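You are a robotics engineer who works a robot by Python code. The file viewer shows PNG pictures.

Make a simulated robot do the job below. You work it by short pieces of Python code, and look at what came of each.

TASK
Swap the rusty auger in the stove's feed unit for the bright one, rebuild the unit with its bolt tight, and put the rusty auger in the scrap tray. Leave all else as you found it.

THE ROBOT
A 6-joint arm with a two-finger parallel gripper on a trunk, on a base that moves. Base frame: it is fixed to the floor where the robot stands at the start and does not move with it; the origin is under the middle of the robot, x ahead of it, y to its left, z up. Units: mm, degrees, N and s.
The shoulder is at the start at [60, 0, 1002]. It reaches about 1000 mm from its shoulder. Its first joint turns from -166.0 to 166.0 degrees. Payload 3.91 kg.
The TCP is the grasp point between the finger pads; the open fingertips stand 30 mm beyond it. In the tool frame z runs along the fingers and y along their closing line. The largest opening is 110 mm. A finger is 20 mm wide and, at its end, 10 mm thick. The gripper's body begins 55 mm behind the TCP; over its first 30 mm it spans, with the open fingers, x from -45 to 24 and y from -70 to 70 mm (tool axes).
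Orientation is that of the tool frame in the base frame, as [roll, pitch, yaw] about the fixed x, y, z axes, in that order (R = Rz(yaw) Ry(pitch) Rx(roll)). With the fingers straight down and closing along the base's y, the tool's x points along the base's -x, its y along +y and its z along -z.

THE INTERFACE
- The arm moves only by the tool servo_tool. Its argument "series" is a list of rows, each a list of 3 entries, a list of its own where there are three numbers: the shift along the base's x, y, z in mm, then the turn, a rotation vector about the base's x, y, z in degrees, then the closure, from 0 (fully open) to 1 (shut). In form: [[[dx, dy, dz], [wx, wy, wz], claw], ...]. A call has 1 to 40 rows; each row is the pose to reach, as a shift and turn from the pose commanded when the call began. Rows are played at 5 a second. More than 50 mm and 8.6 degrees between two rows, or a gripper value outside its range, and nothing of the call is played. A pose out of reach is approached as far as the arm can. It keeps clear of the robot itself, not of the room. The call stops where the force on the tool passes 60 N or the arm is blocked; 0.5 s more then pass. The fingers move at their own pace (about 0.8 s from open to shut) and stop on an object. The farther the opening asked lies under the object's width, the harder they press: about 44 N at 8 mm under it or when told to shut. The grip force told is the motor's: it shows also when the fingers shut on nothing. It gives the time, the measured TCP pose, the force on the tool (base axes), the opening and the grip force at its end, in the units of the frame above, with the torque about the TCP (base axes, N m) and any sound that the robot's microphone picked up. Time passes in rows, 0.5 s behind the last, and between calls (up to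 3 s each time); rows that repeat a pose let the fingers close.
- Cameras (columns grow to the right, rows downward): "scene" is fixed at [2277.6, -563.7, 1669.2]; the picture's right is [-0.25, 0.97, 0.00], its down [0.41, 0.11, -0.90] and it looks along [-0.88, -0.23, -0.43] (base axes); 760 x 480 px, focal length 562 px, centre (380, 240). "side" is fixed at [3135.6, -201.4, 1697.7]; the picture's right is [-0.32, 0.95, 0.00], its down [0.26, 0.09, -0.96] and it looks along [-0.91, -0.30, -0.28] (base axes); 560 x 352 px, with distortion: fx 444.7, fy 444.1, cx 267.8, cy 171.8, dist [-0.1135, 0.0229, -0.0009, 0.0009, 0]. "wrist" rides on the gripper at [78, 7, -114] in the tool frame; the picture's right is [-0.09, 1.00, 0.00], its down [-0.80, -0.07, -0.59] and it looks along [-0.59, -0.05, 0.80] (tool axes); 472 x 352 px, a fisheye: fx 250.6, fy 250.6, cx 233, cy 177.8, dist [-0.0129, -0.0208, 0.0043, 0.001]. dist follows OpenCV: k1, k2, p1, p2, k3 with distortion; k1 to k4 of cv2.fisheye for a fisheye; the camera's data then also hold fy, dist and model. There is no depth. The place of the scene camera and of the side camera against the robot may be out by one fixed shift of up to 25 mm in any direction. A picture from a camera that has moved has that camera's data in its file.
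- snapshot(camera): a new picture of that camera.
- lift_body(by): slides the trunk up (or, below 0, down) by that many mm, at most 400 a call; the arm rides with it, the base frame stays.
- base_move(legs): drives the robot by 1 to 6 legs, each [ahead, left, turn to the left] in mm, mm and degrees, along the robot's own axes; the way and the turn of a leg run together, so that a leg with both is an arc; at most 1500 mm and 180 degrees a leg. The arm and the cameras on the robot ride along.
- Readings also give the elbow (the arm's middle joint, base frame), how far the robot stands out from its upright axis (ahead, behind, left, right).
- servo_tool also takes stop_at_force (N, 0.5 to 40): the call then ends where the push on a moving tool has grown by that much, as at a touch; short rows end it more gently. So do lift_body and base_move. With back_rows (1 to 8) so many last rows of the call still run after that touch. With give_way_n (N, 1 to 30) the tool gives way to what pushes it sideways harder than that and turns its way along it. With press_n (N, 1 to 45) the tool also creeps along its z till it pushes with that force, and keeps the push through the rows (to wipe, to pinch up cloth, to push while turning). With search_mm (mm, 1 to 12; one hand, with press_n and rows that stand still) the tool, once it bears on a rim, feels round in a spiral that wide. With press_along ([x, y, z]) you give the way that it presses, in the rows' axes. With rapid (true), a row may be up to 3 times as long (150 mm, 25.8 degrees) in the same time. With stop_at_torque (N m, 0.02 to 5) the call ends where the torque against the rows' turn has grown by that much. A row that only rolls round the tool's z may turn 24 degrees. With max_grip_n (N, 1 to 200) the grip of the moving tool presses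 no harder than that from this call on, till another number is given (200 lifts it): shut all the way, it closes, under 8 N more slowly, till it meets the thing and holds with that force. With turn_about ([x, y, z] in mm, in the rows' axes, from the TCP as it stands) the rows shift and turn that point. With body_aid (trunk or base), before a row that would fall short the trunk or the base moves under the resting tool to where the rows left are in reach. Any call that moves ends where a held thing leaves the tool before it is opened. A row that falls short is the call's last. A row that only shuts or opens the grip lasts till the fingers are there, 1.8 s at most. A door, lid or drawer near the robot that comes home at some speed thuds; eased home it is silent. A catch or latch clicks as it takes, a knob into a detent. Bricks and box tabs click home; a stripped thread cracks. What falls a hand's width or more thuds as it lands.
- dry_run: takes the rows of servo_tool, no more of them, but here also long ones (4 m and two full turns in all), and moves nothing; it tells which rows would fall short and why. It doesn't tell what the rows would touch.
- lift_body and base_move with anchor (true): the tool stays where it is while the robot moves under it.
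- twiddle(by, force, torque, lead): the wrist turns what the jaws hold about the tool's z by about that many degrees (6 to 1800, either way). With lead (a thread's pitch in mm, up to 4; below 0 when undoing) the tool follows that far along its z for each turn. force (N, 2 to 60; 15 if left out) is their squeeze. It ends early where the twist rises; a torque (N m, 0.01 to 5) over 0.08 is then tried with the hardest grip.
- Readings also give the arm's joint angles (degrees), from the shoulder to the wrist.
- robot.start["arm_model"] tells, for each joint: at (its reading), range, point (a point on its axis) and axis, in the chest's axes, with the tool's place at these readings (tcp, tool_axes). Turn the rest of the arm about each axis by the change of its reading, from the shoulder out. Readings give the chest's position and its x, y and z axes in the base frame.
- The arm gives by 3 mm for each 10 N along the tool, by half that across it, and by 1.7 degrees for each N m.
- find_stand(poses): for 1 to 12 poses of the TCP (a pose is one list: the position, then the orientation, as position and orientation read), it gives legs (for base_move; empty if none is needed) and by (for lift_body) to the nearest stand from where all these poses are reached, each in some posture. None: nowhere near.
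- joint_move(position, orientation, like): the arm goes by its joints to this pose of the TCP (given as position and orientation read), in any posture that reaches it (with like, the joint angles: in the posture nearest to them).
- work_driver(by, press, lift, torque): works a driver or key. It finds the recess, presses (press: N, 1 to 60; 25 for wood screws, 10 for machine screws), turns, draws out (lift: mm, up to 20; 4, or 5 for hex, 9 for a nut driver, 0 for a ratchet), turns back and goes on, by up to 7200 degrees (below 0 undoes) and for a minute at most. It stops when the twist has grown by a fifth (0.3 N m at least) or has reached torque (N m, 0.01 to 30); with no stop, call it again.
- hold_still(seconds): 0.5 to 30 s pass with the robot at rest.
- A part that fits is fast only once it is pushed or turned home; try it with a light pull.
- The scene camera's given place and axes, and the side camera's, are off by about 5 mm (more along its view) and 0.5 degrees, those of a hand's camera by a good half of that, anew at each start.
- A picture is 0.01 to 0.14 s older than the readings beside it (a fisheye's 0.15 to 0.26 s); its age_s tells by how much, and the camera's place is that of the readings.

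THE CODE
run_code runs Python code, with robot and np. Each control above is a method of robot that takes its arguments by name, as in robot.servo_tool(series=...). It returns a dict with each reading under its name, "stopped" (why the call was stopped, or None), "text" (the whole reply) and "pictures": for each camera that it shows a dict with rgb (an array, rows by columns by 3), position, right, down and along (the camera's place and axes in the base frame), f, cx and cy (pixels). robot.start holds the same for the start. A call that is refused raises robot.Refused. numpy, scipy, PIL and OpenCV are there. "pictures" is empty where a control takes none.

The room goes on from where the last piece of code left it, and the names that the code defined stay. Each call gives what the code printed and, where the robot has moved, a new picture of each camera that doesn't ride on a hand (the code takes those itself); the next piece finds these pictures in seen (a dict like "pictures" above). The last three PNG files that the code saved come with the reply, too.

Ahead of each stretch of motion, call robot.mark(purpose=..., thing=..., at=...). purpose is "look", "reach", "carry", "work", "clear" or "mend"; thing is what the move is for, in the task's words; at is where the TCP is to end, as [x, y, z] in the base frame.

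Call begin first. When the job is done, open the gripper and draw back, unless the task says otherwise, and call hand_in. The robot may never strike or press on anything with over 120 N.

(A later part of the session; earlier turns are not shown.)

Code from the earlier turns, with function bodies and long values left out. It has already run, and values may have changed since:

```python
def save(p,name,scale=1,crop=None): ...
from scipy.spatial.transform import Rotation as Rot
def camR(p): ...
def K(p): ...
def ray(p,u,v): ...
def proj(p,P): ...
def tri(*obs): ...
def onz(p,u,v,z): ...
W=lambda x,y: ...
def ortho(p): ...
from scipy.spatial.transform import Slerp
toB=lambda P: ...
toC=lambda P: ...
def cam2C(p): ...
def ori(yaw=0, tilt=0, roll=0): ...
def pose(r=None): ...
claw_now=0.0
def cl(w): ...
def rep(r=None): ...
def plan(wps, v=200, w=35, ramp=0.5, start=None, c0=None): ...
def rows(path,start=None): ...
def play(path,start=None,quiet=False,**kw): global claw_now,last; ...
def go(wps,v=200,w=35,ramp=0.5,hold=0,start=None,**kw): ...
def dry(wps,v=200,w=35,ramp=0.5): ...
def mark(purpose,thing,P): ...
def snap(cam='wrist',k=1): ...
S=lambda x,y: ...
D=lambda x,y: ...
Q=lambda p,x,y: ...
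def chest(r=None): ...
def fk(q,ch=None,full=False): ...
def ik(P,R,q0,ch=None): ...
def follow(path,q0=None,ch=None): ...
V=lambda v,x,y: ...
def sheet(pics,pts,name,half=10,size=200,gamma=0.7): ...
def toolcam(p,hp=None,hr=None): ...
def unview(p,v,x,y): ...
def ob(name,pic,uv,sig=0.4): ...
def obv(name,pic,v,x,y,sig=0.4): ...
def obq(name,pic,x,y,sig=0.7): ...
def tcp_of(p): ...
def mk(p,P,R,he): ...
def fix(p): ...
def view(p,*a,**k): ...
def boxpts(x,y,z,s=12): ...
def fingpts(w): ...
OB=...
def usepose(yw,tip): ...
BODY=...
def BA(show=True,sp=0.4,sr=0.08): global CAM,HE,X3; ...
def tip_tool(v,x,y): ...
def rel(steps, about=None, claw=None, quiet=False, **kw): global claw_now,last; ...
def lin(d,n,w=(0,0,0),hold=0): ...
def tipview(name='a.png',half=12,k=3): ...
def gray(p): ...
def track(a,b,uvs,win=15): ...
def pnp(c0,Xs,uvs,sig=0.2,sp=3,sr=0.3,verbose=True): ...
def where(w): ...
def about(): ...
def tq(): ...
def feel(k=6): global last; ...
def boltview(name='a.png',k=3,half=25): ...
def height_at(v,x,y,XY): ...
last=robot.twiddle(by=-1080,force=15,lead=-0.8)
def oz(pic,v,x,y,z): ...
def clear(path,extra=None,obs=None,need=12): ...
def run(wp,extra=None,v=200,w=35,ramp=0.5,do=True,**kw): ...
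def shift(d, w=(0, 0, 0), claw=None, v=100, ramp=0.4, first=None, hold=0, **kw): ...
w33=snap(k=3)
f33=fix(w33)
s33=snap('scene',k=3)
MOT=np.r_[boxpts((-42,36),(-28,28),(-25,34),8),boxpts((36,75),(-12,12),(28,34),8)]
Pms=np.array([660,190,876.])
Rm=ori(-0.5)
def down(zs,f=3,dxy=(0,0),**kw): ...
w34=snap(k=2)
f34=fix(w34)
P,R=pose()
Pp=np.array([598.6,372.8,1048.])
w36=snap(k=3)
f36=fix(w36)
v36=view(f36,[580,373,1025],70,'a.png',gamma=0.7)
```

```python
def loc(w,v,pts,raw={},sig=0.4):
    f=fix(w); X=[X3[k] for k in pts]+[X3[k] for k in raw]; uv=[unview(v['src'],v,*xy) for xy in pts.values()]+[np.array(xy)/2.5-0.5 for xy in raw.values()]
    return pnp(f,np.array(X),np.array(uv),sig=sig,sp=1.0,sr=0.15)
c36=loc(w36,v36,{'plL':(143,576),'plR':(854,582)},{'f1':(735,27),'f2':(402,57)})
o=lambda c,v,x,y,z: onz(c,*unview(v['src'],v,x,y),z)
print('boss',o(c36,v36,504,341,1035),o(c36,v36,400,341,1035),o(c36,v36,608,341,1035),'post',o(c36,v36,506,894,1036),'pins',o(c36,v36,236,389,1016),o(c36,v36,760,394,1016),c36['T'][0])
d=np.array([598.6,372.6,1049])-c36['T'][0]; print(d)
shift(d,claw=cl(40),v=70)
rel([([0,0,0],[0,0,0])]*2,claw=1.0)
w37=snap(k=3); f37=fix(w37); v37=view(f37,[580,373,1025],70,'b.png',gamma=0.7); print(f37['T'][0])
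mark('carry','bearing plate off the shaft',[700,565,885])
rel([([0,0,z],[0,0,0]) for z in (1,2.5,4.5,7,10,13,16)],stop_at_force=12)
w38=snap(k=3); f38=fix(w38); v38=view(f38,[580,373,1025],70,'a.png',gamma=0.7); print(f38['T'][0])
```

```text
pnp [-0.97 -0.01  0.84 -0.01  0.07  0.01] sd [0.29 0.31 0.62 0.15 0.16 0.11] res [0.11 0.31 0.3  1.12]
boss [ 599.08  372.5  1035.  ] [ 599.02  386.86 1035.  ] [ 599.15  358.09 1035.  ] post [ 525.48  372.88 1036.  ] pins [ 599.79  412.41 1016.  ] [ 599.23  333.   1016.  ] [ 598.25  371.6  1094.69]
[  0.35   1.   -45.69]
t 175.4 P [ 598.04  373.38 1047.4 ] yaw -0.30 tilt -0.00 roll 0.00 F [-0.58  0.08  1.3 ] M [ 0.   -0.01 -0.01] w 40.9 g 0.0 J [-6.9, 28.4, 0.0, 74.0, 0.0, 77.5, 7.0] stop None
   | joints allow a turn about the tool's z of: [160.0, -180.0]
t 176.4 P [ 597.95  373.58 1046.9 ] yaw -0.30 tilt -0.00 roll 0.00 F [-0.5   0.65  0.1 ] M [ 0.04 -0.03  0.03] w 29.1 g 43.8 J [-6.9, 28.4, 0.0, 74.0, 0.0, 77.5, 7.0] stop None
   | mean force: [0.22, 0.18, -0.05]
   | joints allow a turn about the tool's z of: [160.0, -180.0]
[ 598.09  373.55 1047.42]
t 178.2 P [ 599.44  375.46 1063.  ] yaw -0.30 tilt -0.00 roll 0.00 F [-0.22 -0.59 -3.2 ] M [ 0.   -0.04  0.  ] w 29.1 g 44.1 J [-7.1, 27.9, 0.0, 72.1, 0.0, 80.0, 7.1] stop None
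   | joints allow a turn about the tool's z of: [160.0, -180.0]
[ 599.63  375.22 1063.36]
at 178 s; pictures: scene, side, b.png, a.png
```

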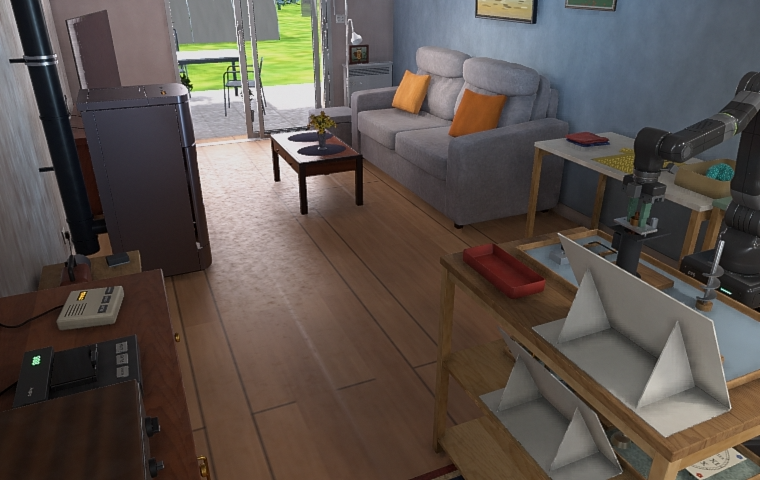

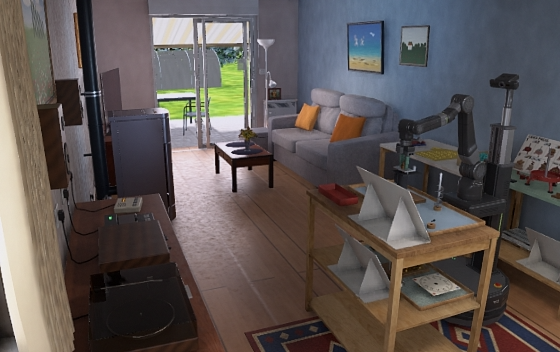

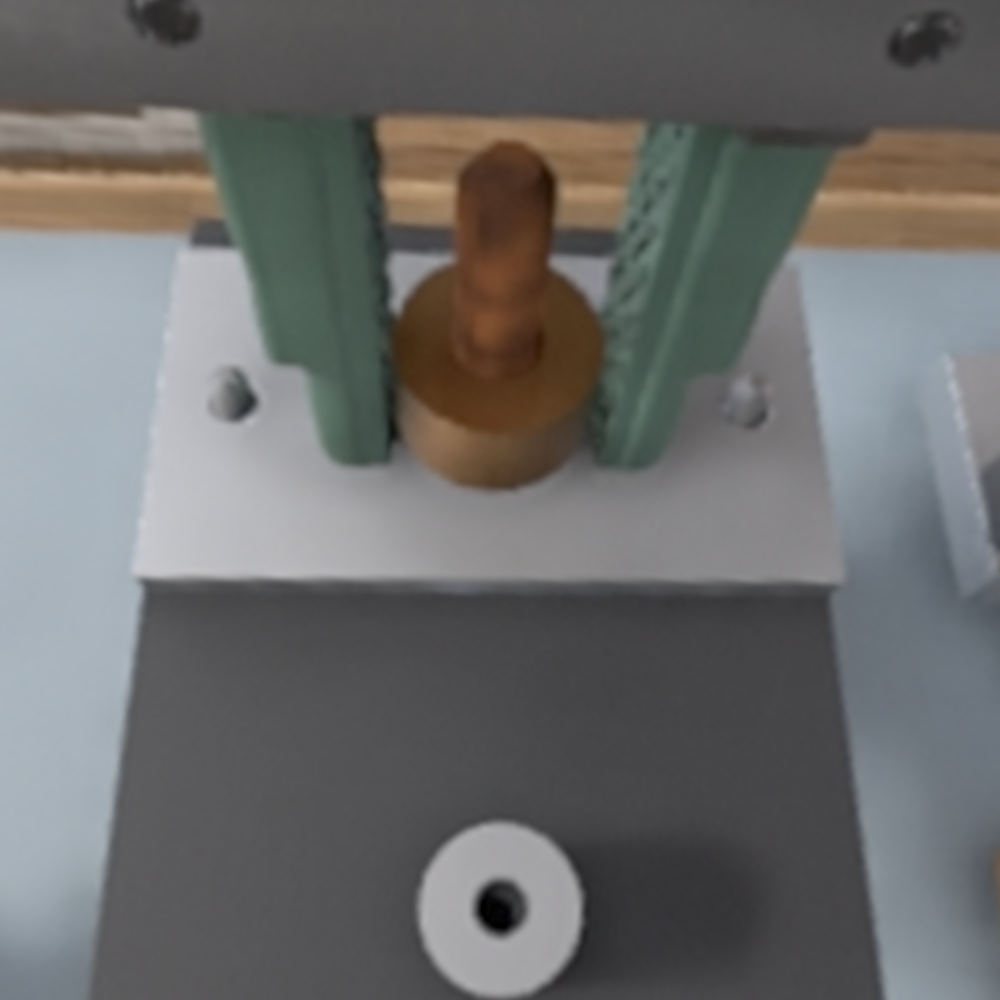

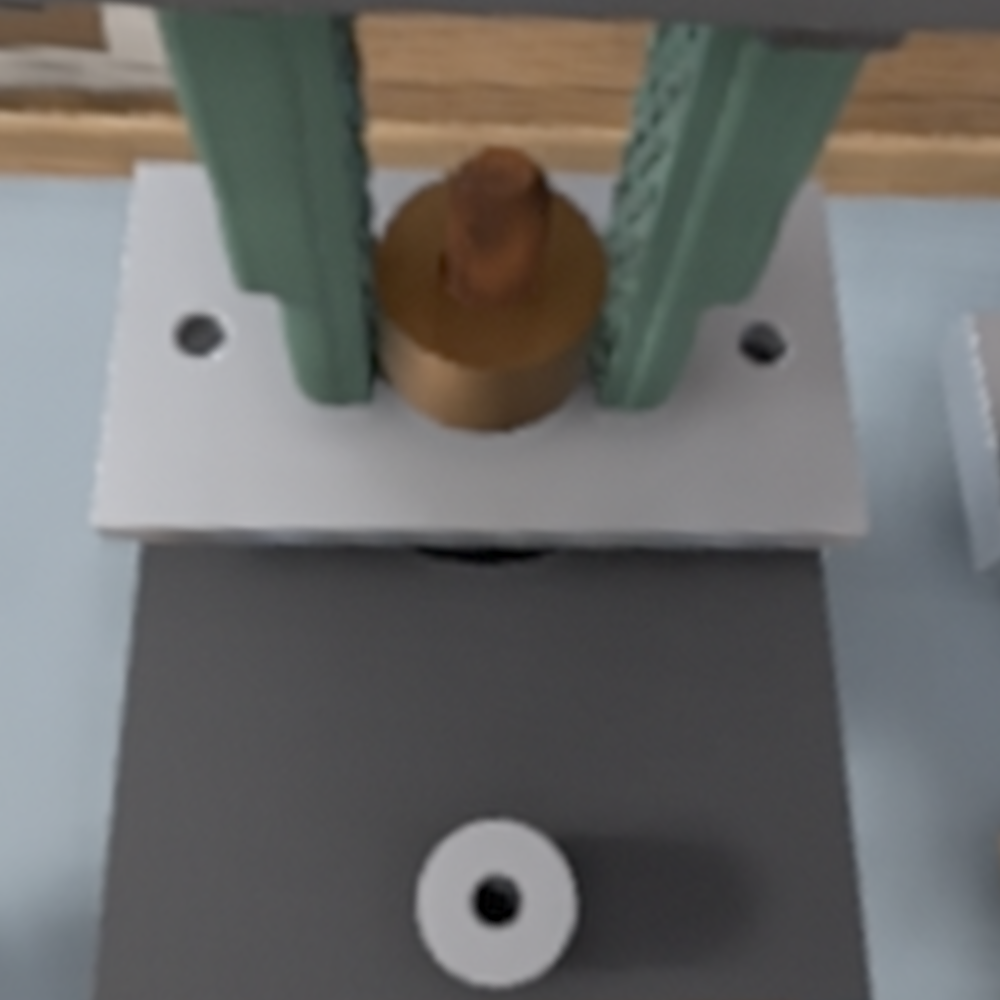

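```python
rel([([-0.3*min(1,z/10),-0.6*min(1,z/10),z],[0,0,0]) for z in (4,9,14,19,24,29,34,39,44,49,54,58)],stop_at_force=8)
assert not last['stopped']
w39=snap(k=3); f39=fix(w39); v39=view(f39,[590,373,1050],70,'b.png',gamma=0.7); print(f39['T'][0])
s39=snap('scene',k=3); save(s39,'c.png',10,(605,170,685,250))
def armclear(path):
    Qs=follow(path); res={}
    for q in Qs:
        P,R,pts,axs=fk(q[:7],full=True); wr=pts[3]+axs[3]*((pts[4]-pts[3])@axs[3])
        X=np.r_[np.linspace(pts[1],pts[2],15),np.linspace(pts[2],pts[3],5),np.linspace(pts[3],wr,12),np.linspace(wr,pts[4],4)]
        for k,b in OB.items():
            lo=np.array([x[0] for x in b]); hi=np.array([x[1] for x in b])
            res[k]=min(res.get(k,1e9),np.linalg.norm(np.maximum(0,np.maximum(lo-X,X-hi)),axis=1).min()-50)
    print('arm links:',{k:int(v) for k,v in res.items() if v<100})
PLT=boxpts((-30,30),(-52,52),(30,38),8)
P,R=pose(); Pps=np.array([700,560,884.]); 
wp=[(P+[5,15,14],ori(-0.3),1,80),([690,540,1110],ori(-0.3),1),(Pps+[0,0,60],ori(-0.3),1),(Pps+[0,0,14],ori(-0.3),1,90)]
path=run(wp,PLT,do=False); armclear(path)
```

```text
t 181.0 P [ 598.45  374.21 1122.5 ] yaw -0.30 tilt -0.00 roll 0.00 F [-0.03  0.28 -3.4 ] M [0.01 0.01 0.  ] w 29.1 g 44.4 J [-7.0, 26.0, 0.0, 65.1, 0.0, 88.8, 7.1] stop None
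   | joints allow a turn about the tool's z of: [160.0, -180.0]
[ 598.63  374.29 1123.22]
15 rows; clearance (body,fingers,held): {'board': [(95, 14), (71, 14), (46, 13)], 'table': [(108, 14), (23, 14), (15, 14)], 'shaft': [(105, 0), (20, 0), (12, 0)]}
J min [-23.  26.   0.  45.   0.  69.   7.   0.] max [-7. 52.  0. 65.  0. 94. 23.  0.]
arm links: {'auger': 43, 'card': 49}
at 181 s; pictures: scene, side, b.png, c.png
```

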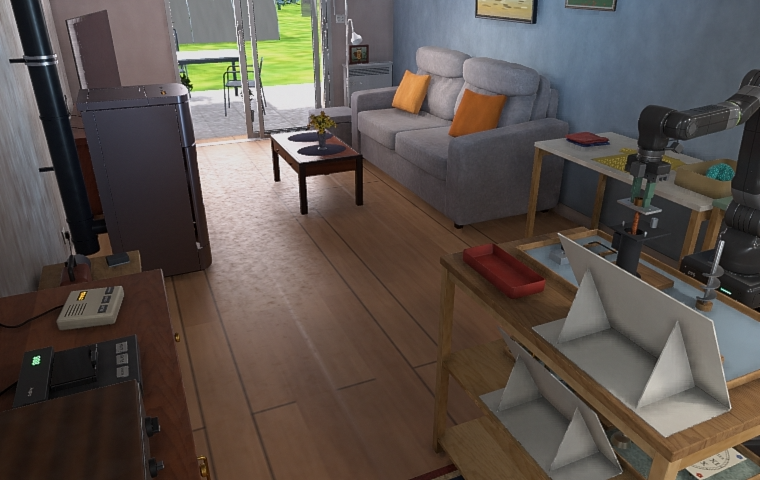

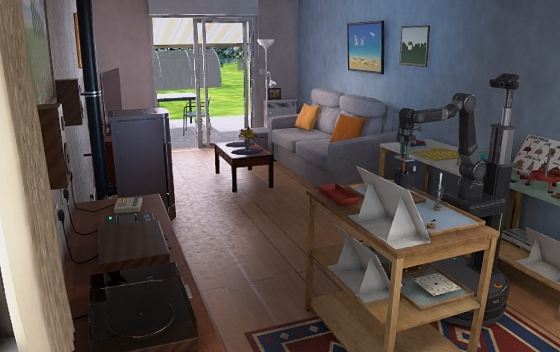

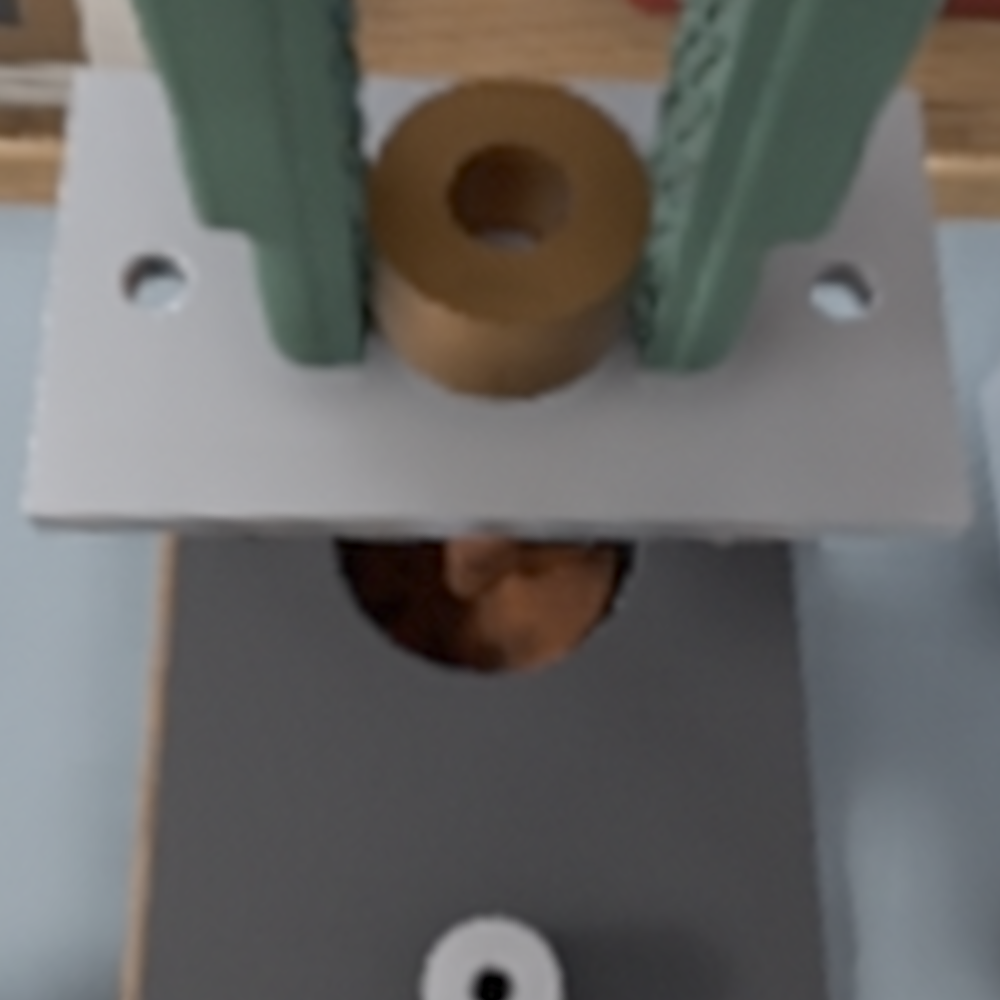

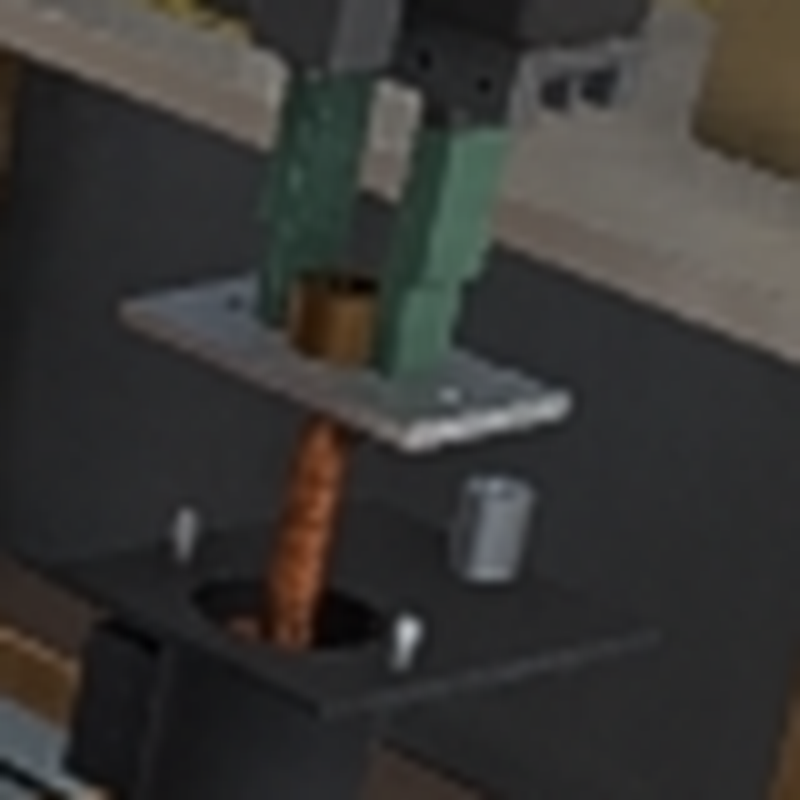

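```python
mark('carry','bearing plate onto the mat',Pps)
play(path)
down([3,6,9,11,12.5,14,15,16,17,18,19,20,21],3)
w40=snap(k=2); f40=fix(w40); v40=view(f40,[690,560,855],90,'a.png',gamma=0.7); print(f40['T'][0])
Pps_act=f40['T'][0].copy()
c=CAM['w2']
for z in (860,875): print([onz(*Q(c,*xy),z) for xy in ((424,441),(663,424),(668,515))])
print(tri(Q(CAM['w2'],424,441),Q(CAM['w0'],92,331),Q(CAM['w1'],139,291),Q(CAM['w4'],112,84)))
print(tri(Q(CAM['w2'],663,424),Q(CAM['w29'],548,485),Q(CAM['w4'],176,429)))
view(CAM['w1'],[850,150,860],130,'b.png')
view(CAM['w2'],[850,200,860],170,'c.png')
```

```text
t 185.2 P [699.38 558.29 897.7 ] yaw -0.20 tilt 0.30 roll 0.00 F [ 0.73 -0.2  -3.5 ] M [-0.01 -0.01  0.  ] w 29.1 g 44.0 J [-22.6, 52.3, 0.0, 58.7, -0.1, 68.5, 22.7] stop None
   | joints allow a turn about the tool's z of: [150.0, -190.0]
t 187.6 P [699.93 559.78 883.4 ] yaw -0.20 tilt 0.30 roll 0.00 F [-0.17  0.27 -2.8 ] M [ 0.   -0.01  0.  ] w 29.1 g 44.6 J [-22.6, 53.4, 0.0, 59.2, -0.2, 66.8, 22.8] stop stopped in row 10: the force on the tool changed by as much as was asked; the commanded pose now lies on the row's line, as far along as the tool got
   | joints allow a turn about the tool's z of: [150.0, -190.0]
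   | stopped in row 10: the force on the tool changed by as much as was asked; the commanded pose now lies on the row's line, as far along as the tool got
[700.11 559.66 883.29]
[array([832.82,  59.36, 860.  ]), array([834.31, 319.33, 860.  ]), array([966.19, 323.82, 860.  ])]
[array([822.4 ,  65.13, 875.  ]), array([823.84, 317.92, 875.  ]), array([952.09, 322.28, 875.  ])]
(array([845.25,  56.37, 847.65]), [3.93, 3.16, 2.37, 4.05])
(array([824.41, 316.4 , 876.68]), [2.01, 8.69, 10.66])
at 188 s; pictures: scene, side, a.png, b.png, c.png
```

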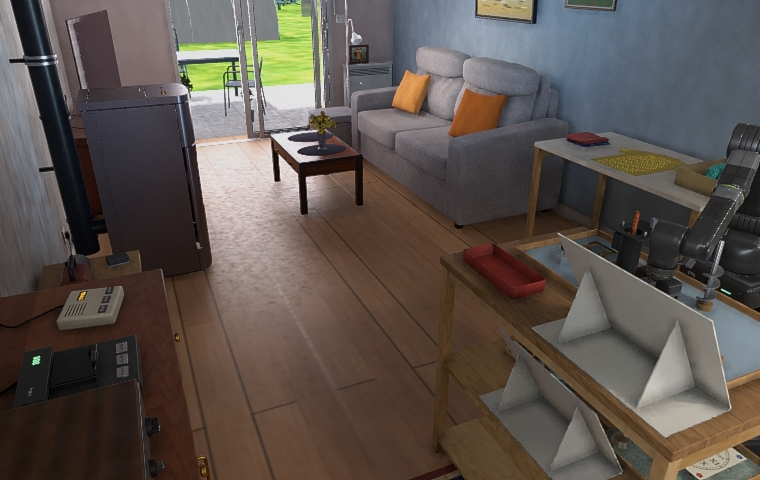

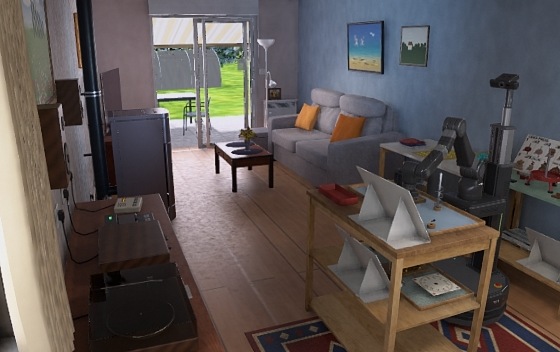

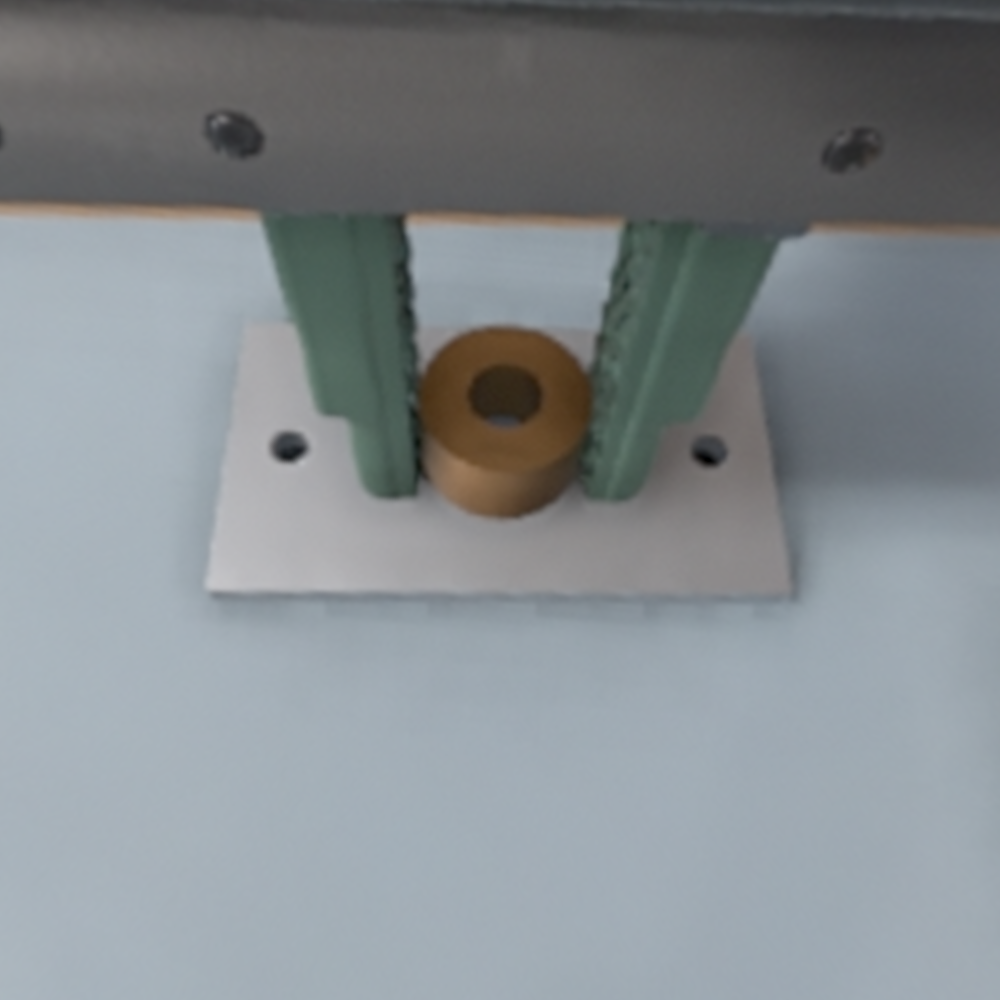

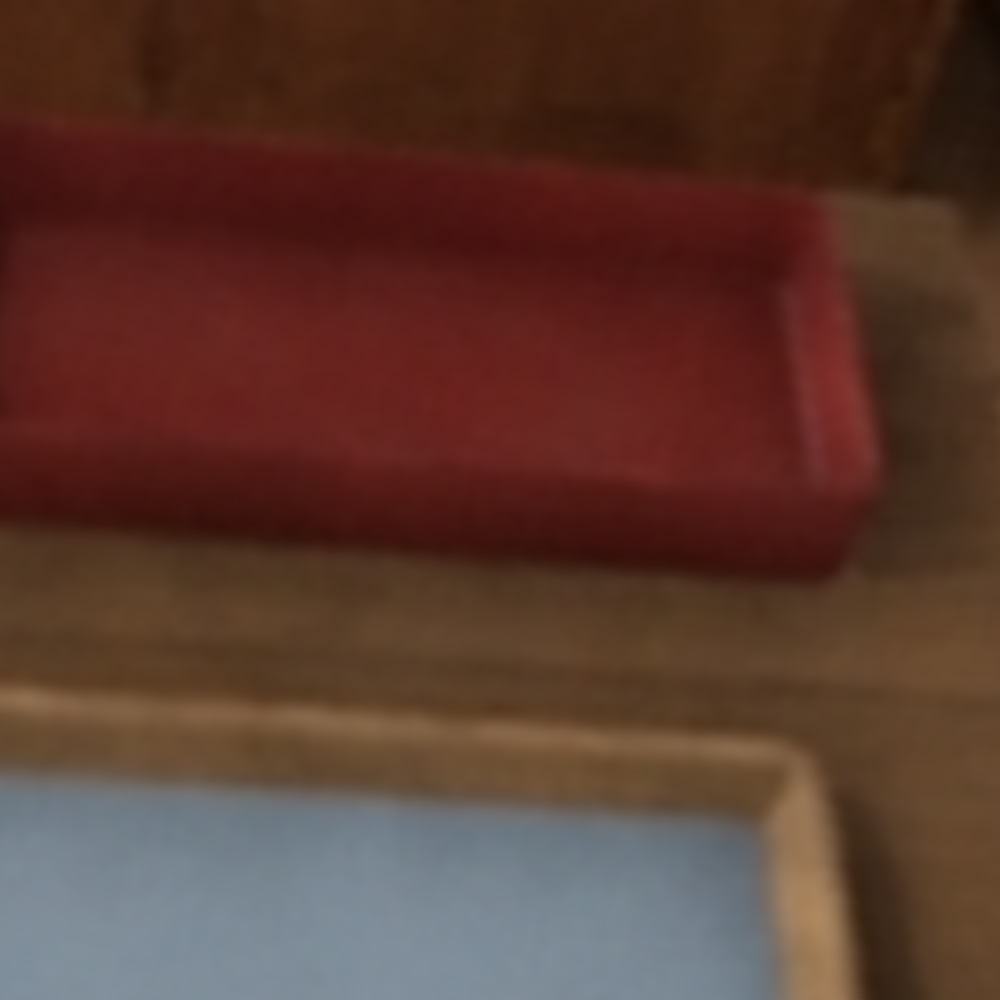

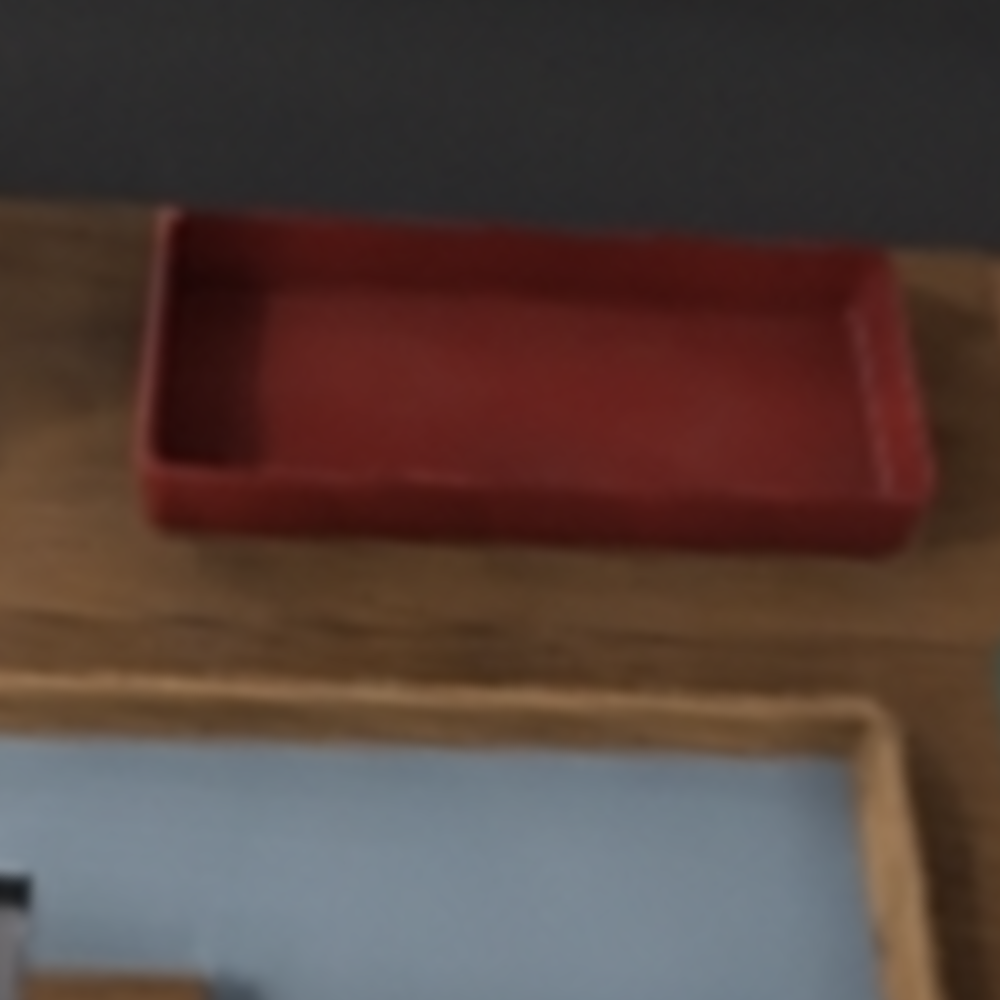

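```python
OB['plate']=((669,731),(507,612),(846,872)); OB['scrap']=((820,954),(63,322),(840,876)); OB['rim2']=((760,778),(70,830),(840,866))
GA=np.array([0,0,15.]); Ra=ori(0,58); Ga=np.array([599,372.7,1043.]); Pa=Ga-Ra.apply(GA)
dn=Ra.inv().apply([0,0,-1.]); print(dn,Pa)
def layR(rho,slope=0):
    ax=np.array([0,-np.cos(np.radians(slope)),-np.sin(np.radians(slope))]); r=np.radians(rho)
    perp=np.array([np.sin(r),0,-np.cos(r)]); perp-=ax*(perp@ax); perp/=np.linalg.norm(perp)
    z=ax*dn[2]+perp*np.sqrt(1-dn[2]**2)
    return Rot.align_vectors([ax,z],[dn,[0,0,1]])[0]
e1=np.cross(dn,[0,1,0]); 
AUG=np.array([GA+dn*s+r*(np.cos(a)*e1+np.sin(a)*np.array([0,1,0])) for s,r in [(s,6) for s in range(-30,50,10)]+[(s,25) for s in range(45,166,10)]+[(175,6),(185,6)] for a in np.radians(np.arange(0,360,45))])
Rs=layR(22,2); Gs=np.array([885,268,873.]); Ps=Gs-Rs.apply(GA); print(Ps,Rs.apply([0,0,1]),np.degrees((Rs*Ra.inv()).magnitude()))
P,R=pose(); claw_save=claw_now
p1=plan([(P+[0,0,60],R,cl(44)),([640,490,1150],ori(0,22),cl(44)),(Pa-Ra.apply([0,0,55])+[0,10,45],ori(0,52),cl(36)),(Pa-Ra.apply([0,0,40]),Ra,cl(36),100)],c0=cl(44))
clear(p1,need=0); Q1=follow(p1); print(Q1.round(0)[::3]); armclear(p1)
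p2=plan([(Pa,Ra,1),(Pa+[0,0,175],Ra,1),([780,300,1160],layR(40,45),1),(Ps+[0,0,90],Rs,1),(Ps,Rs,1)],start=p1[-1][:2],c0=1)
clear(p2,AUG,need=0); print(follow(p2,Q1[-1,:7]).round(0)[::2]); armclear(p1+p2)
```

```text
[0.85 0.   0.53] [ 586.28  372.7  1050.95]
[880.23 275.53 885.06] [ 0.32 -0.5  -0.8 ] 106.77467347858978
17 rows; clearance (body,fingers,held): {'flange': [(61, 16), (25, 16)], 'tube': [(88, 3), (47, 16)], 'bolt': [(48, 16), (28, 16)], 'auger': [(47, 3), (109, 9)], 'table': [(101, 0), (16, 0)], 'shaft': [(81, 16), (4, 16)], 'plate': [(74, 0), (0, 0)], 'rim2': [(82, 0), (49, 0)]}
[[-23.  53.   0.  59.   0.  68.  23.   0.]
 [-22.  43.   0.  60.  -2.  71.  23.   0.]
 [-22.  29.   0.  68.  -6.  68.  23.   0.]
 [-19.  14.   0.  85. -13.  51.  25.   0.]
 [-13.   2.   0. 111. -31.  18.  38.   0.]
 [ -4.   6.   0. 120. -60.   0.  62.  18.]]
arm links: {'auger': 39, 'card': 51}
26 rows; clearance (body,fingers,held): {'flange': [(54, 1), (21, 0), (0, 0)], 'tube': [(92, 1), (43, 0), (0, 0)], 'bolt': [(39, 1), (27, 0), (11, 0)], 'board': [(136, 25), (165, 25), (9, 0)], 'table': [(50, 25), (2, 25), (0, 25)], 'card': [(26, 23), (130, 12), (137, 15)], 'shaft': [(61, 2), (0, 0), (0, 0)], 'scrap': [(21, 25), (0, 24), (0, 24)], 'rim2': [(45, 25), (71, 25), (83, 25)]}
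[[ -8.   8.   0. 113.   9.   0.  -5.  21.]
 [ -5.  10.   0. 115. -49.   2.  52.  17.]
 [ -9.   4.   0. 106. -32.  13.  36.   0.]
 [ -8.   3.   0.  95. -14.  26.  14.   0.]
 [ -5.   9.   0.  86.  -2.  31. -11.   0.]
 [ -1.  17.   0.  77.   3.  37. -31.   0.]
 [  1.  25.   0.  67.   5.  43. -46.   0.]
 [  1.  32.   0.  58.   2.  49. -58.   0.]
 [ -0.  40.   0.  52.  -7.  53. -62.   0.]
 [ -2.  48.   0.  47. -17.  57. -63.   0.]
 [ -3.  57.   0.  41. -27.  62. -66.   0.]
 [ -4.  65.   0.  37. -35.  63. -67.   0.]
 [ -4.  68.   0.  39. -37.  59. -63.   0.]]
arm links: {'flange': -6, 'tube': 15, 'bolt': 20, 'auger': 39, 'card': -19, 'shaft': -20, 'rim2': 97}
at 188 s; pictures: none, as the robot has not moved
```

```python
def linkclear(q,ch,keys):
    P,R,pts,axs=fk(q,ch,full=True); wr=pts[3]+axs[3]*((pts[4]-pts[3])@axs[3])
    X=np.r_[np.linspace(pts[1],pts[2],15),np.linspace(pts[2],pts[3],5),np.linspace(pts[3],wr,12),np.linspace(wr,pts[4],4)]; B=P+R.apply(BODY); out={}
    for k in keys:
        lo=np.array([x[0] for x in OB[k]]); hi=np.array([x[1] for x in OB[k]]); f=lambda X:np.linalg.norm(np.maximum(0,np.maximum(lo-X,X-hi)),axis=1).min()
        out[k]=(int(f(X)-50),int(f(B)))
    return out
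cp,cR=chest(); print(cp,last['trunk travel left (down, up)']); chU=(cp+[0,0,145],cR)
for al in (58,70,80):
    dn=ori(0,al).inv().apply([0,0,-1.])
    for rho in (20,30,38):
        Rs=layR(rho,2); Ps=np.array([880,265,873.])-Rs.apply(GA); q,e=ik(Ps,Rs,np.array([-4,68,0,39,-37,59,-63.]),chU)
        print(al,rho,q.round(0),round(e,1),linkclear(q,chU,['flange','bolt','card','scrap']))
for al in (58,70):
  for yw in (-60,-45,-30,30,45,60):
    Ra=ori(yw,al); q,e=ik(Ga-Ra.apply(GA),Ra,np.array([-7+yw/3,15,0,110,np.sign(yw)*70,50,-np.sign(yw)*70.]))
    print(al,yw,q.round(0),round(e,1),linkclear(q,(cp,cR),['flange','bolt','auger']))
```

```text
[ 33.12 380.75 977.4 ] [-387.0, 153.0]
58 20 [ -4.  80.   0.  40. -42.  50. -55.] 0.0 {'flange': (22, 141), 'bolt': (64, 232), 'card': (-11, 29), 'scrap': (123, 25)}
58 30 [ -3.  78.   0.  51. -57.  38. -35.] 0.0 {'flange': (1, 100), 'bolt': (54, 192), 'card': (20, 29), 'scrap': (113, 16)}
58 38 [ -1.  77.   0.  58. -76.  32. -14.] 0.0 {'flange': (-21, 67), 'bolt': (39, 164), 'card': (40, 34), 'scrap': (108, 9)}
70 20 [ -1.  78.   0.  40. -26.  45. -69.] 0.0 {'flange': (45, 141), 'bolt': (80, 232), 'card': (18, 77), 'scrap': (133, 35)}
70 30 [ -1.  75.   0.  52. -40.  29. -52.] 0.0 {'flange': (18, 99), 'bolt': (68, 191), 'card': (41, 77), 'scrap': (122, 26)}
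70 38 [  2.  74.   0.  61. -69.  18. -22.] 0.0 {'flange': (-16, 64), 'bolt': (44, 161), 'card': (82, 85), 'scrap': (116, 19)}
80 20 [  1.  77.   0.  39. -10.  45. -83.] 0.0 {'flange': (62, 141), 'bolt': (92, 232), 'card': (49, 121), 'scrap': (145, 42)}
80 30 [  1.  74.   0.  49. -16.  27. -76.] 0.0 {'flange': (40, 99), 'bolt': (84, 190), 'card': (56, 121), 'scrap': (133, 33)}
80 38 [  2.  73.   0.  58. -33.  12. -58.] 0.0 {'flange': (5, 64), 'bolt': (61, 160), 'card': (80, 128), 'scrap': (123, 26)}
58 -60 [-24.  27.   0. 102. -67.  66. 123.] 0.0 {'flange': (106, 37), 'bolt': (133, 31), 'auger': (8, 0)}
58 -45 [-20.  22.   0. 110. -79.  51. 122.] 0.0 {'flange': (98, 37), 'bolt': (116, 23), 'auger': (43, 17)}
58 -30 [-13.  18.   0. 116. -96.  35. 124.] 0.0 {'flange': (100, 37), 'bolt': (106, 22), 'auger': (84, 62)}
58 30 [ 12.  16.   0.  97.  69.  38. -89.] 0.0 {'flange': (111, 37), 'bolt': (116, 22), 'auger': (237, 149)}
58 45 [ 17.  21.   0.  91.  67.  55. -97.] 0.0 {'flange': (114, 37), 'bolt': (128, 23), 'auger': (270, 167)}
58 60 [  18.   26.    0.   84.   63.   70. -102.] 0.0 {'flange': (125, 37), 'bolt': (144, 31), 'auger': (290, 187)}
70 -60 [-25.  31.   0. 105. -79.  72. 134.] 0.0 {'flange': (93, 22), 'bolt': (125, 24), 'auger': (-14, 0)}
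70 -45 [-20.  26.   0. 114. -96.  59. 138.] 0.0 {'flange': (86, 22), 'bolt': (108, 10), 'auger': (21, 17)}
70 -30 [ -11.   21.    0.  120. -119.   45.  145.] 0.0 {'flange': (89, 22), 'bolt': (97, 7), 'auger': (61, 56)}
70 30 [  19.   19.    0.  101.   92.   46. -114.] 0.0 {'flange': (91, 22), 'bolt': (105, 7), 'auger': (239, 152)}
70 45 [  22.   24.    0.   95.   83.   61. -113.] 0.0 {'flange': (96, 22), 'bolt': (119, 10), 'auger': (275, 173)}
70 60 [  23.   29.    0.   86.   75.   75. -113.] 0.0 {'flange': (109, 22), 'bolt': (137, 24), 'auger': (301, 194)}
at 188 s; pictures: none, as the robot has not moved
```

```python
Ra=ori(60,70); dn=Ra.inv().apply([0,0,-1.]); e1=np.cross(dn,[0,1,0]); Pa=Ga-Ra.apply(GA)
AUG=np.array([GA+dn*s+r*(np.cos(a)*e1+np.sin(a)*np.array([0,1,0])) for s,r in [(s,6) for s in range(-30,50,10)]+[(s,25) for s in range(45,166,10)]+[(175,6),(185,6)] for a in np.radians(np.arange(0,360,45))])
Rs=layR(25,2); Gs=np.array([883,265,873.]); Ps=Gs-Rs.apply(GA)
P,R=pose()
wp=[(P+[0,0,60],R,cl(44)),([660,480,1150],ori(22,26),cl(44)),(Pa+[0,0,100],ori(56,65),cl(36)),(Pa+[0,0,55],Ra,cl(36),100)]
p1=plan(wp,c0=cl(44)); clear(p1); Q1=follow(p1); print(Q1.round(0)[::3]); armclear(p1)
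q=ik(Pa+[0,0,30],Ra,Q1[-1,:7])[0]
p2=plan([([770,300,1190],Slerp([0,1],Rot.concatenate([Ra,Rs]))(0.5),1),(Ps+[0,0,110],Rs,1),(Ps,Rs,1)],start=(Pa+[0,0,185],Ra),c0=1)
clear(p2,AUG,need=0); Q2=follow(p2,q,chU); print(Q2.round(0)[::2]); print(linkclear(Q2[-1,:7],chU,['flange','bolt','card','scrap']), min(linkclear(x[:7],chU,['card'])['card'][0] for x in Q2))
print(robot.dry_run(series=rows(p1))['text'])
```

```text
20 rows; clearance (body,fingers,held): {'auger': [(48, 3), (119, 6)], 'table': [(101, 0), (16, 0)], 'shaft': [(60, 19), (10, 19)], 'plate': [(74, 0), (0, 0)], 'rim2': [(82, 0), (49, 0)]}
[[ -23.   53.    0.   59.    0.   68.   23.    0.]
 [ -22.   43.    0.   60.   -1.   71.   18.    0.]
 [ -18.   30.    0.   67.    0.   65.    3.    0.]
 [ -11.   20.    0.   72.   13.   57.  -20.    0.]
 [   3.   16.    0.   78.   41.   56.  -58.    0.]
 [  18.   18.    0.   80.   65.   71.  -90.    0.]
 [  22.   24.    0.   83.   73.   77. -104.    0.]]
arm links: {'auger': 39, 'card': 51}
18 rows; clearance (body,fingers,held): {'flange': [(123, 17), (161, 4), (10, 2)], 'tube': [(134, 17), (178, 9), (32, 2)], 'table': [(56, 17), (1, 17), (0, 17)], 'shaft': [(132, 17), (120, 3), (0, 0)], 'scrap': [(29, 17), (0, 16), (0, 15)], 'rim2': [(44, 17), (67, 17), (82, 17)]}
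[[  22.   26.    0.   83.   73.   76. -106.    0.]
 [  19.   29.    0.   75.   63.   71. -103.    0.]
 [  14.   34.    0.   65.   49.   67.  -98.    0.]
 [  10.   40.    0.   56.   34.   64.  -93.    0.]
 [   6.   47.    0.   52.   19.   58.  -89.    0.]
 [   3.   54.    0.   50.    2.   51.  -83.    0.]
 [  -0.   62.    0.   48.  -16.   46.  -74.    0.]
 [  -1.   70.    0.   46.  -27.   42.  -67.    0.]
 [  -1.   76.    0.   46.  -30.   38.  -63.    0.]]
{'flange': (35, 123), 'bolt': (76, 214), 'card': (24, 77), 'scrap': (127, 29)} 21
every row is in reach
at 188 s; pictures: scene, side
```

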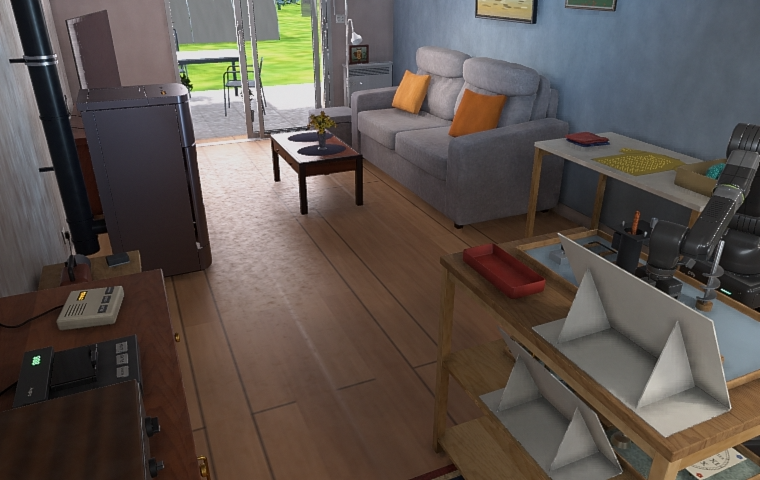

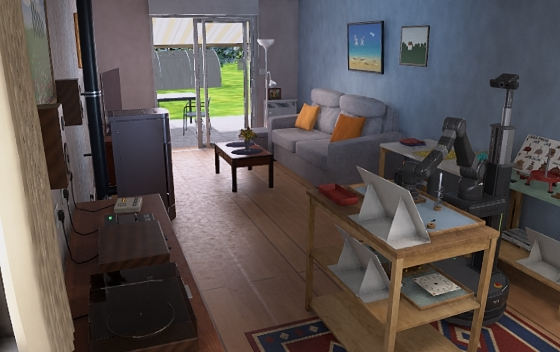

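```python
mark('clear','bearing plate',P+[0,0,60])
rel([([0,0,0],[0,0,0])],claw=cl(44),quiet=True)
w41=snap(k=2)
mark('reach','rusty auger',Pa)
play(p1)
w42=snap(k=3); f42=fix(w42); save(w42,'w42.png',2.5); v42=view(f42,[590,373,1045],70,'a.png',up=[0,0,1],gamma=0.7)
print(proj(v42,[[599,372.7,1072],[599,372.7,1043],[599,372.7,1010],[525.2,373,1036]]))
```

```text
t 193.3 P [ 592.38  359.99 1103.2 ] yaw 60.05 tilt 70.10 roll 0.27 F [-0.65 -0.5  -0.1 ] M [-0.03  0.01 -0.03] w 37.6 g 0.0 J [22.1, 24.9, 0.0, 82.7, 72.9, 77.4, -104.0] stop None
   | joints allow a turn about the tool's z of: [270.0, -60.0]
[[557.27 304.81]
 [555.58 509.34]
 [553.78 727.88]
 [ -7.51 622.94]]
at 193 s; pictures: scene, side, w42.png, a.png
```

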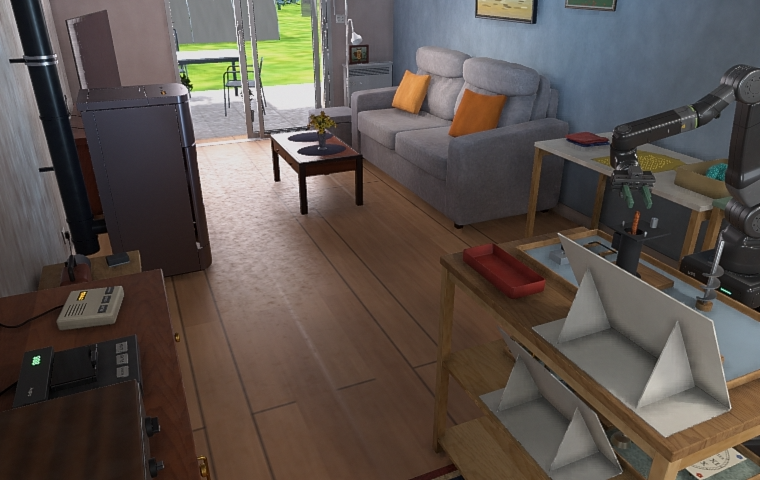

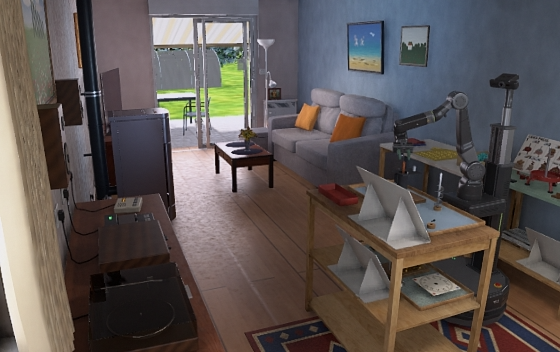

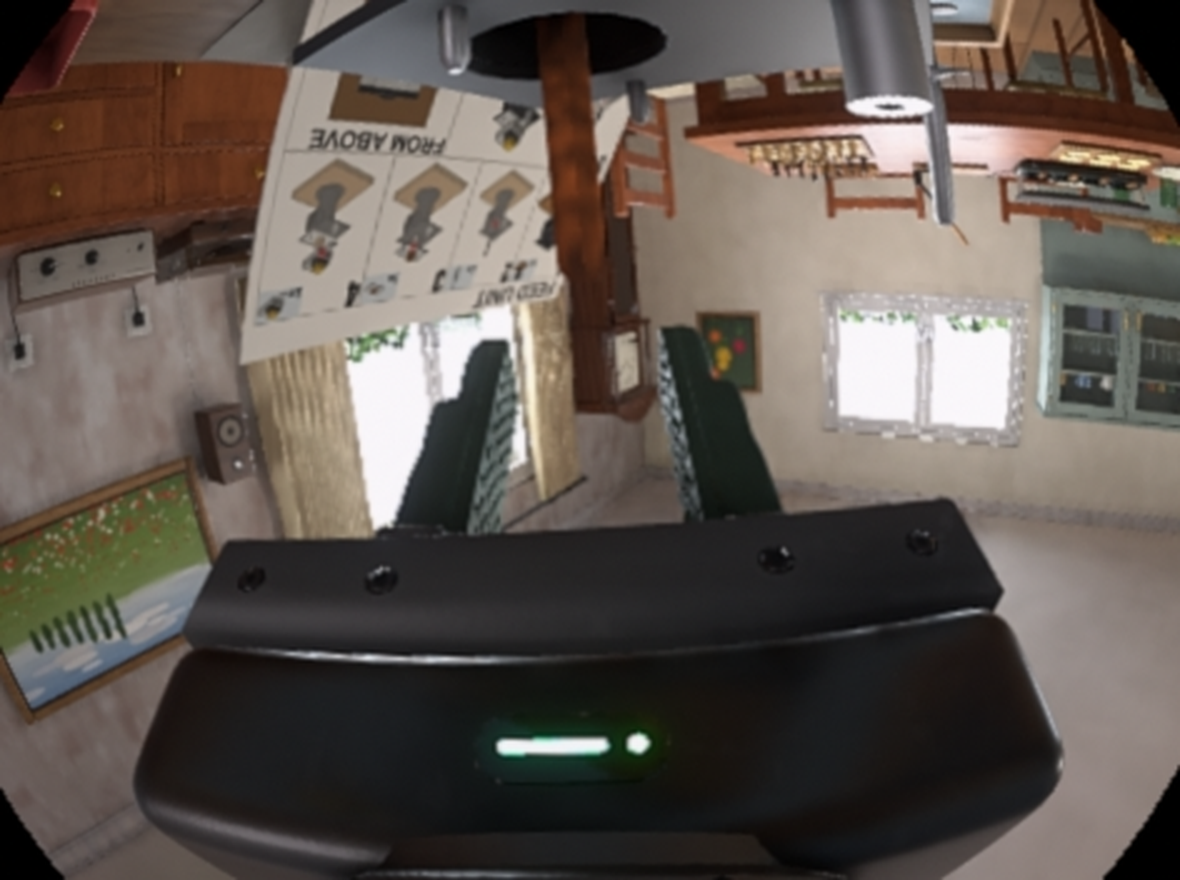

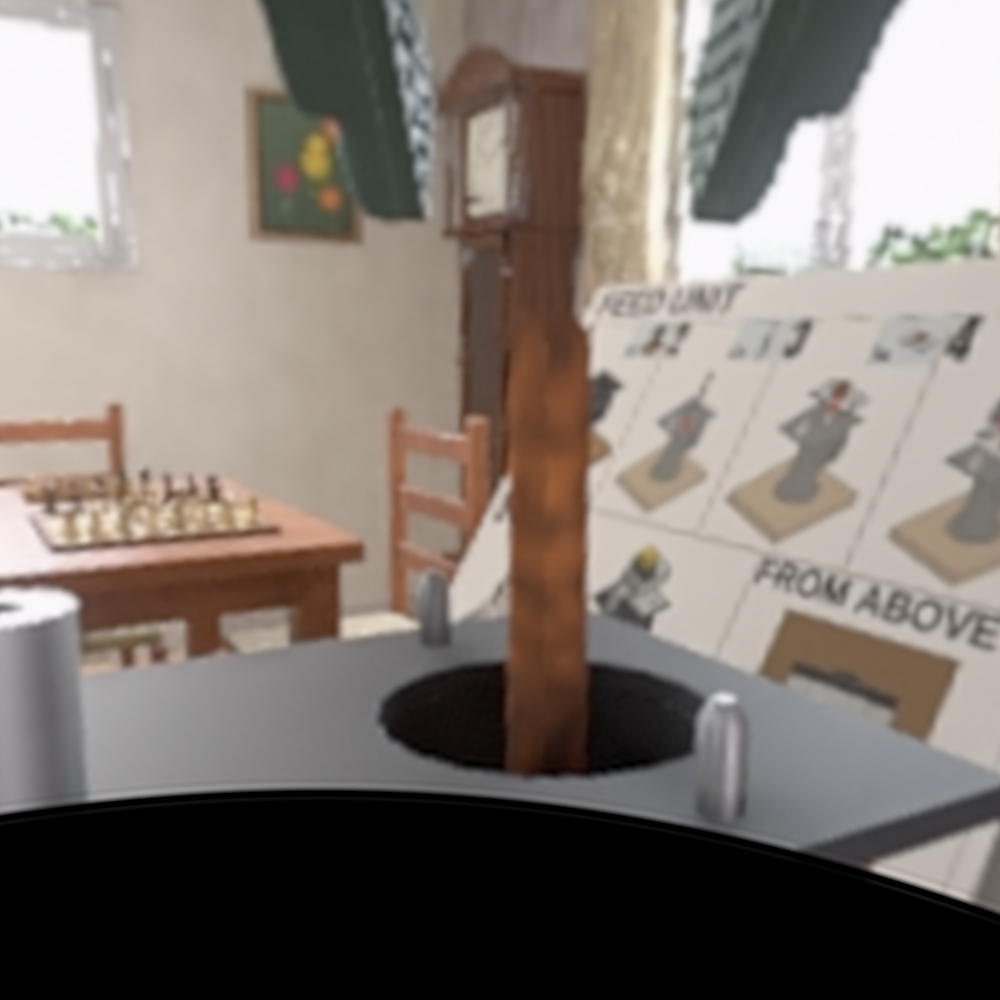

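```python
d=Pa+[-0.85,0.5,0]-f42['T'][0]; print(d)
shift(d,claw=cl(26),v=70)
w43=snap(k=2); f43=fix(w43); P,R=f43['T']; v43=view(f43,P+R.apply(GA),35,'b.png',up=[0,0,1],gamma=0.7,size=700)
rel([([0,0,0],[0,0,0])]*2,claw=1.0)
w44=snap(k=2); f44=fix(w44); P,R=f44['T']; v44=view(f44,P+R.apply(GA),35,'a.png',up=[0,0,1],gamma=0.7,size=700); print(P+R.apply(GA))
```

```text
[ -0.72   1.49 -55.21]
t 195.1 P [ 590.67  361.86 1046.2 ] yaw 60.11 tilt 70.00 roll -0.03 F [ 0.16 -0.76  0.1 ] M [-0.01  0.03 -0.02] w 25.7 g 0.0 J [22.1, 29.4, 0.0, 86.5, 74.8, 74.9, -112.6] stop None
   | joints allow a turn about the tool's z of: [280.0, -60.0]
t 195.9 P [ 590.99  361.61 1046.4 ] yaw 60.12 tilt 70.00 roll -0.10 F [ 0.47 -1.01  0.5 ] M [-0.05 -0.06 -0.03] w 11.3 g 43.5 J [22.1, 29.4, 0.0, 86.5, 74.8, 74.8, -112.6] stop None
   | mean force: [-0.07, -0.53, 0.28]
   | joints allow a turn about the tool's z of: [280.0, -60.0]
[ 597.49  374.05 1042.19]
at 196 s; pictures: scene, side, b.png, a.png
```

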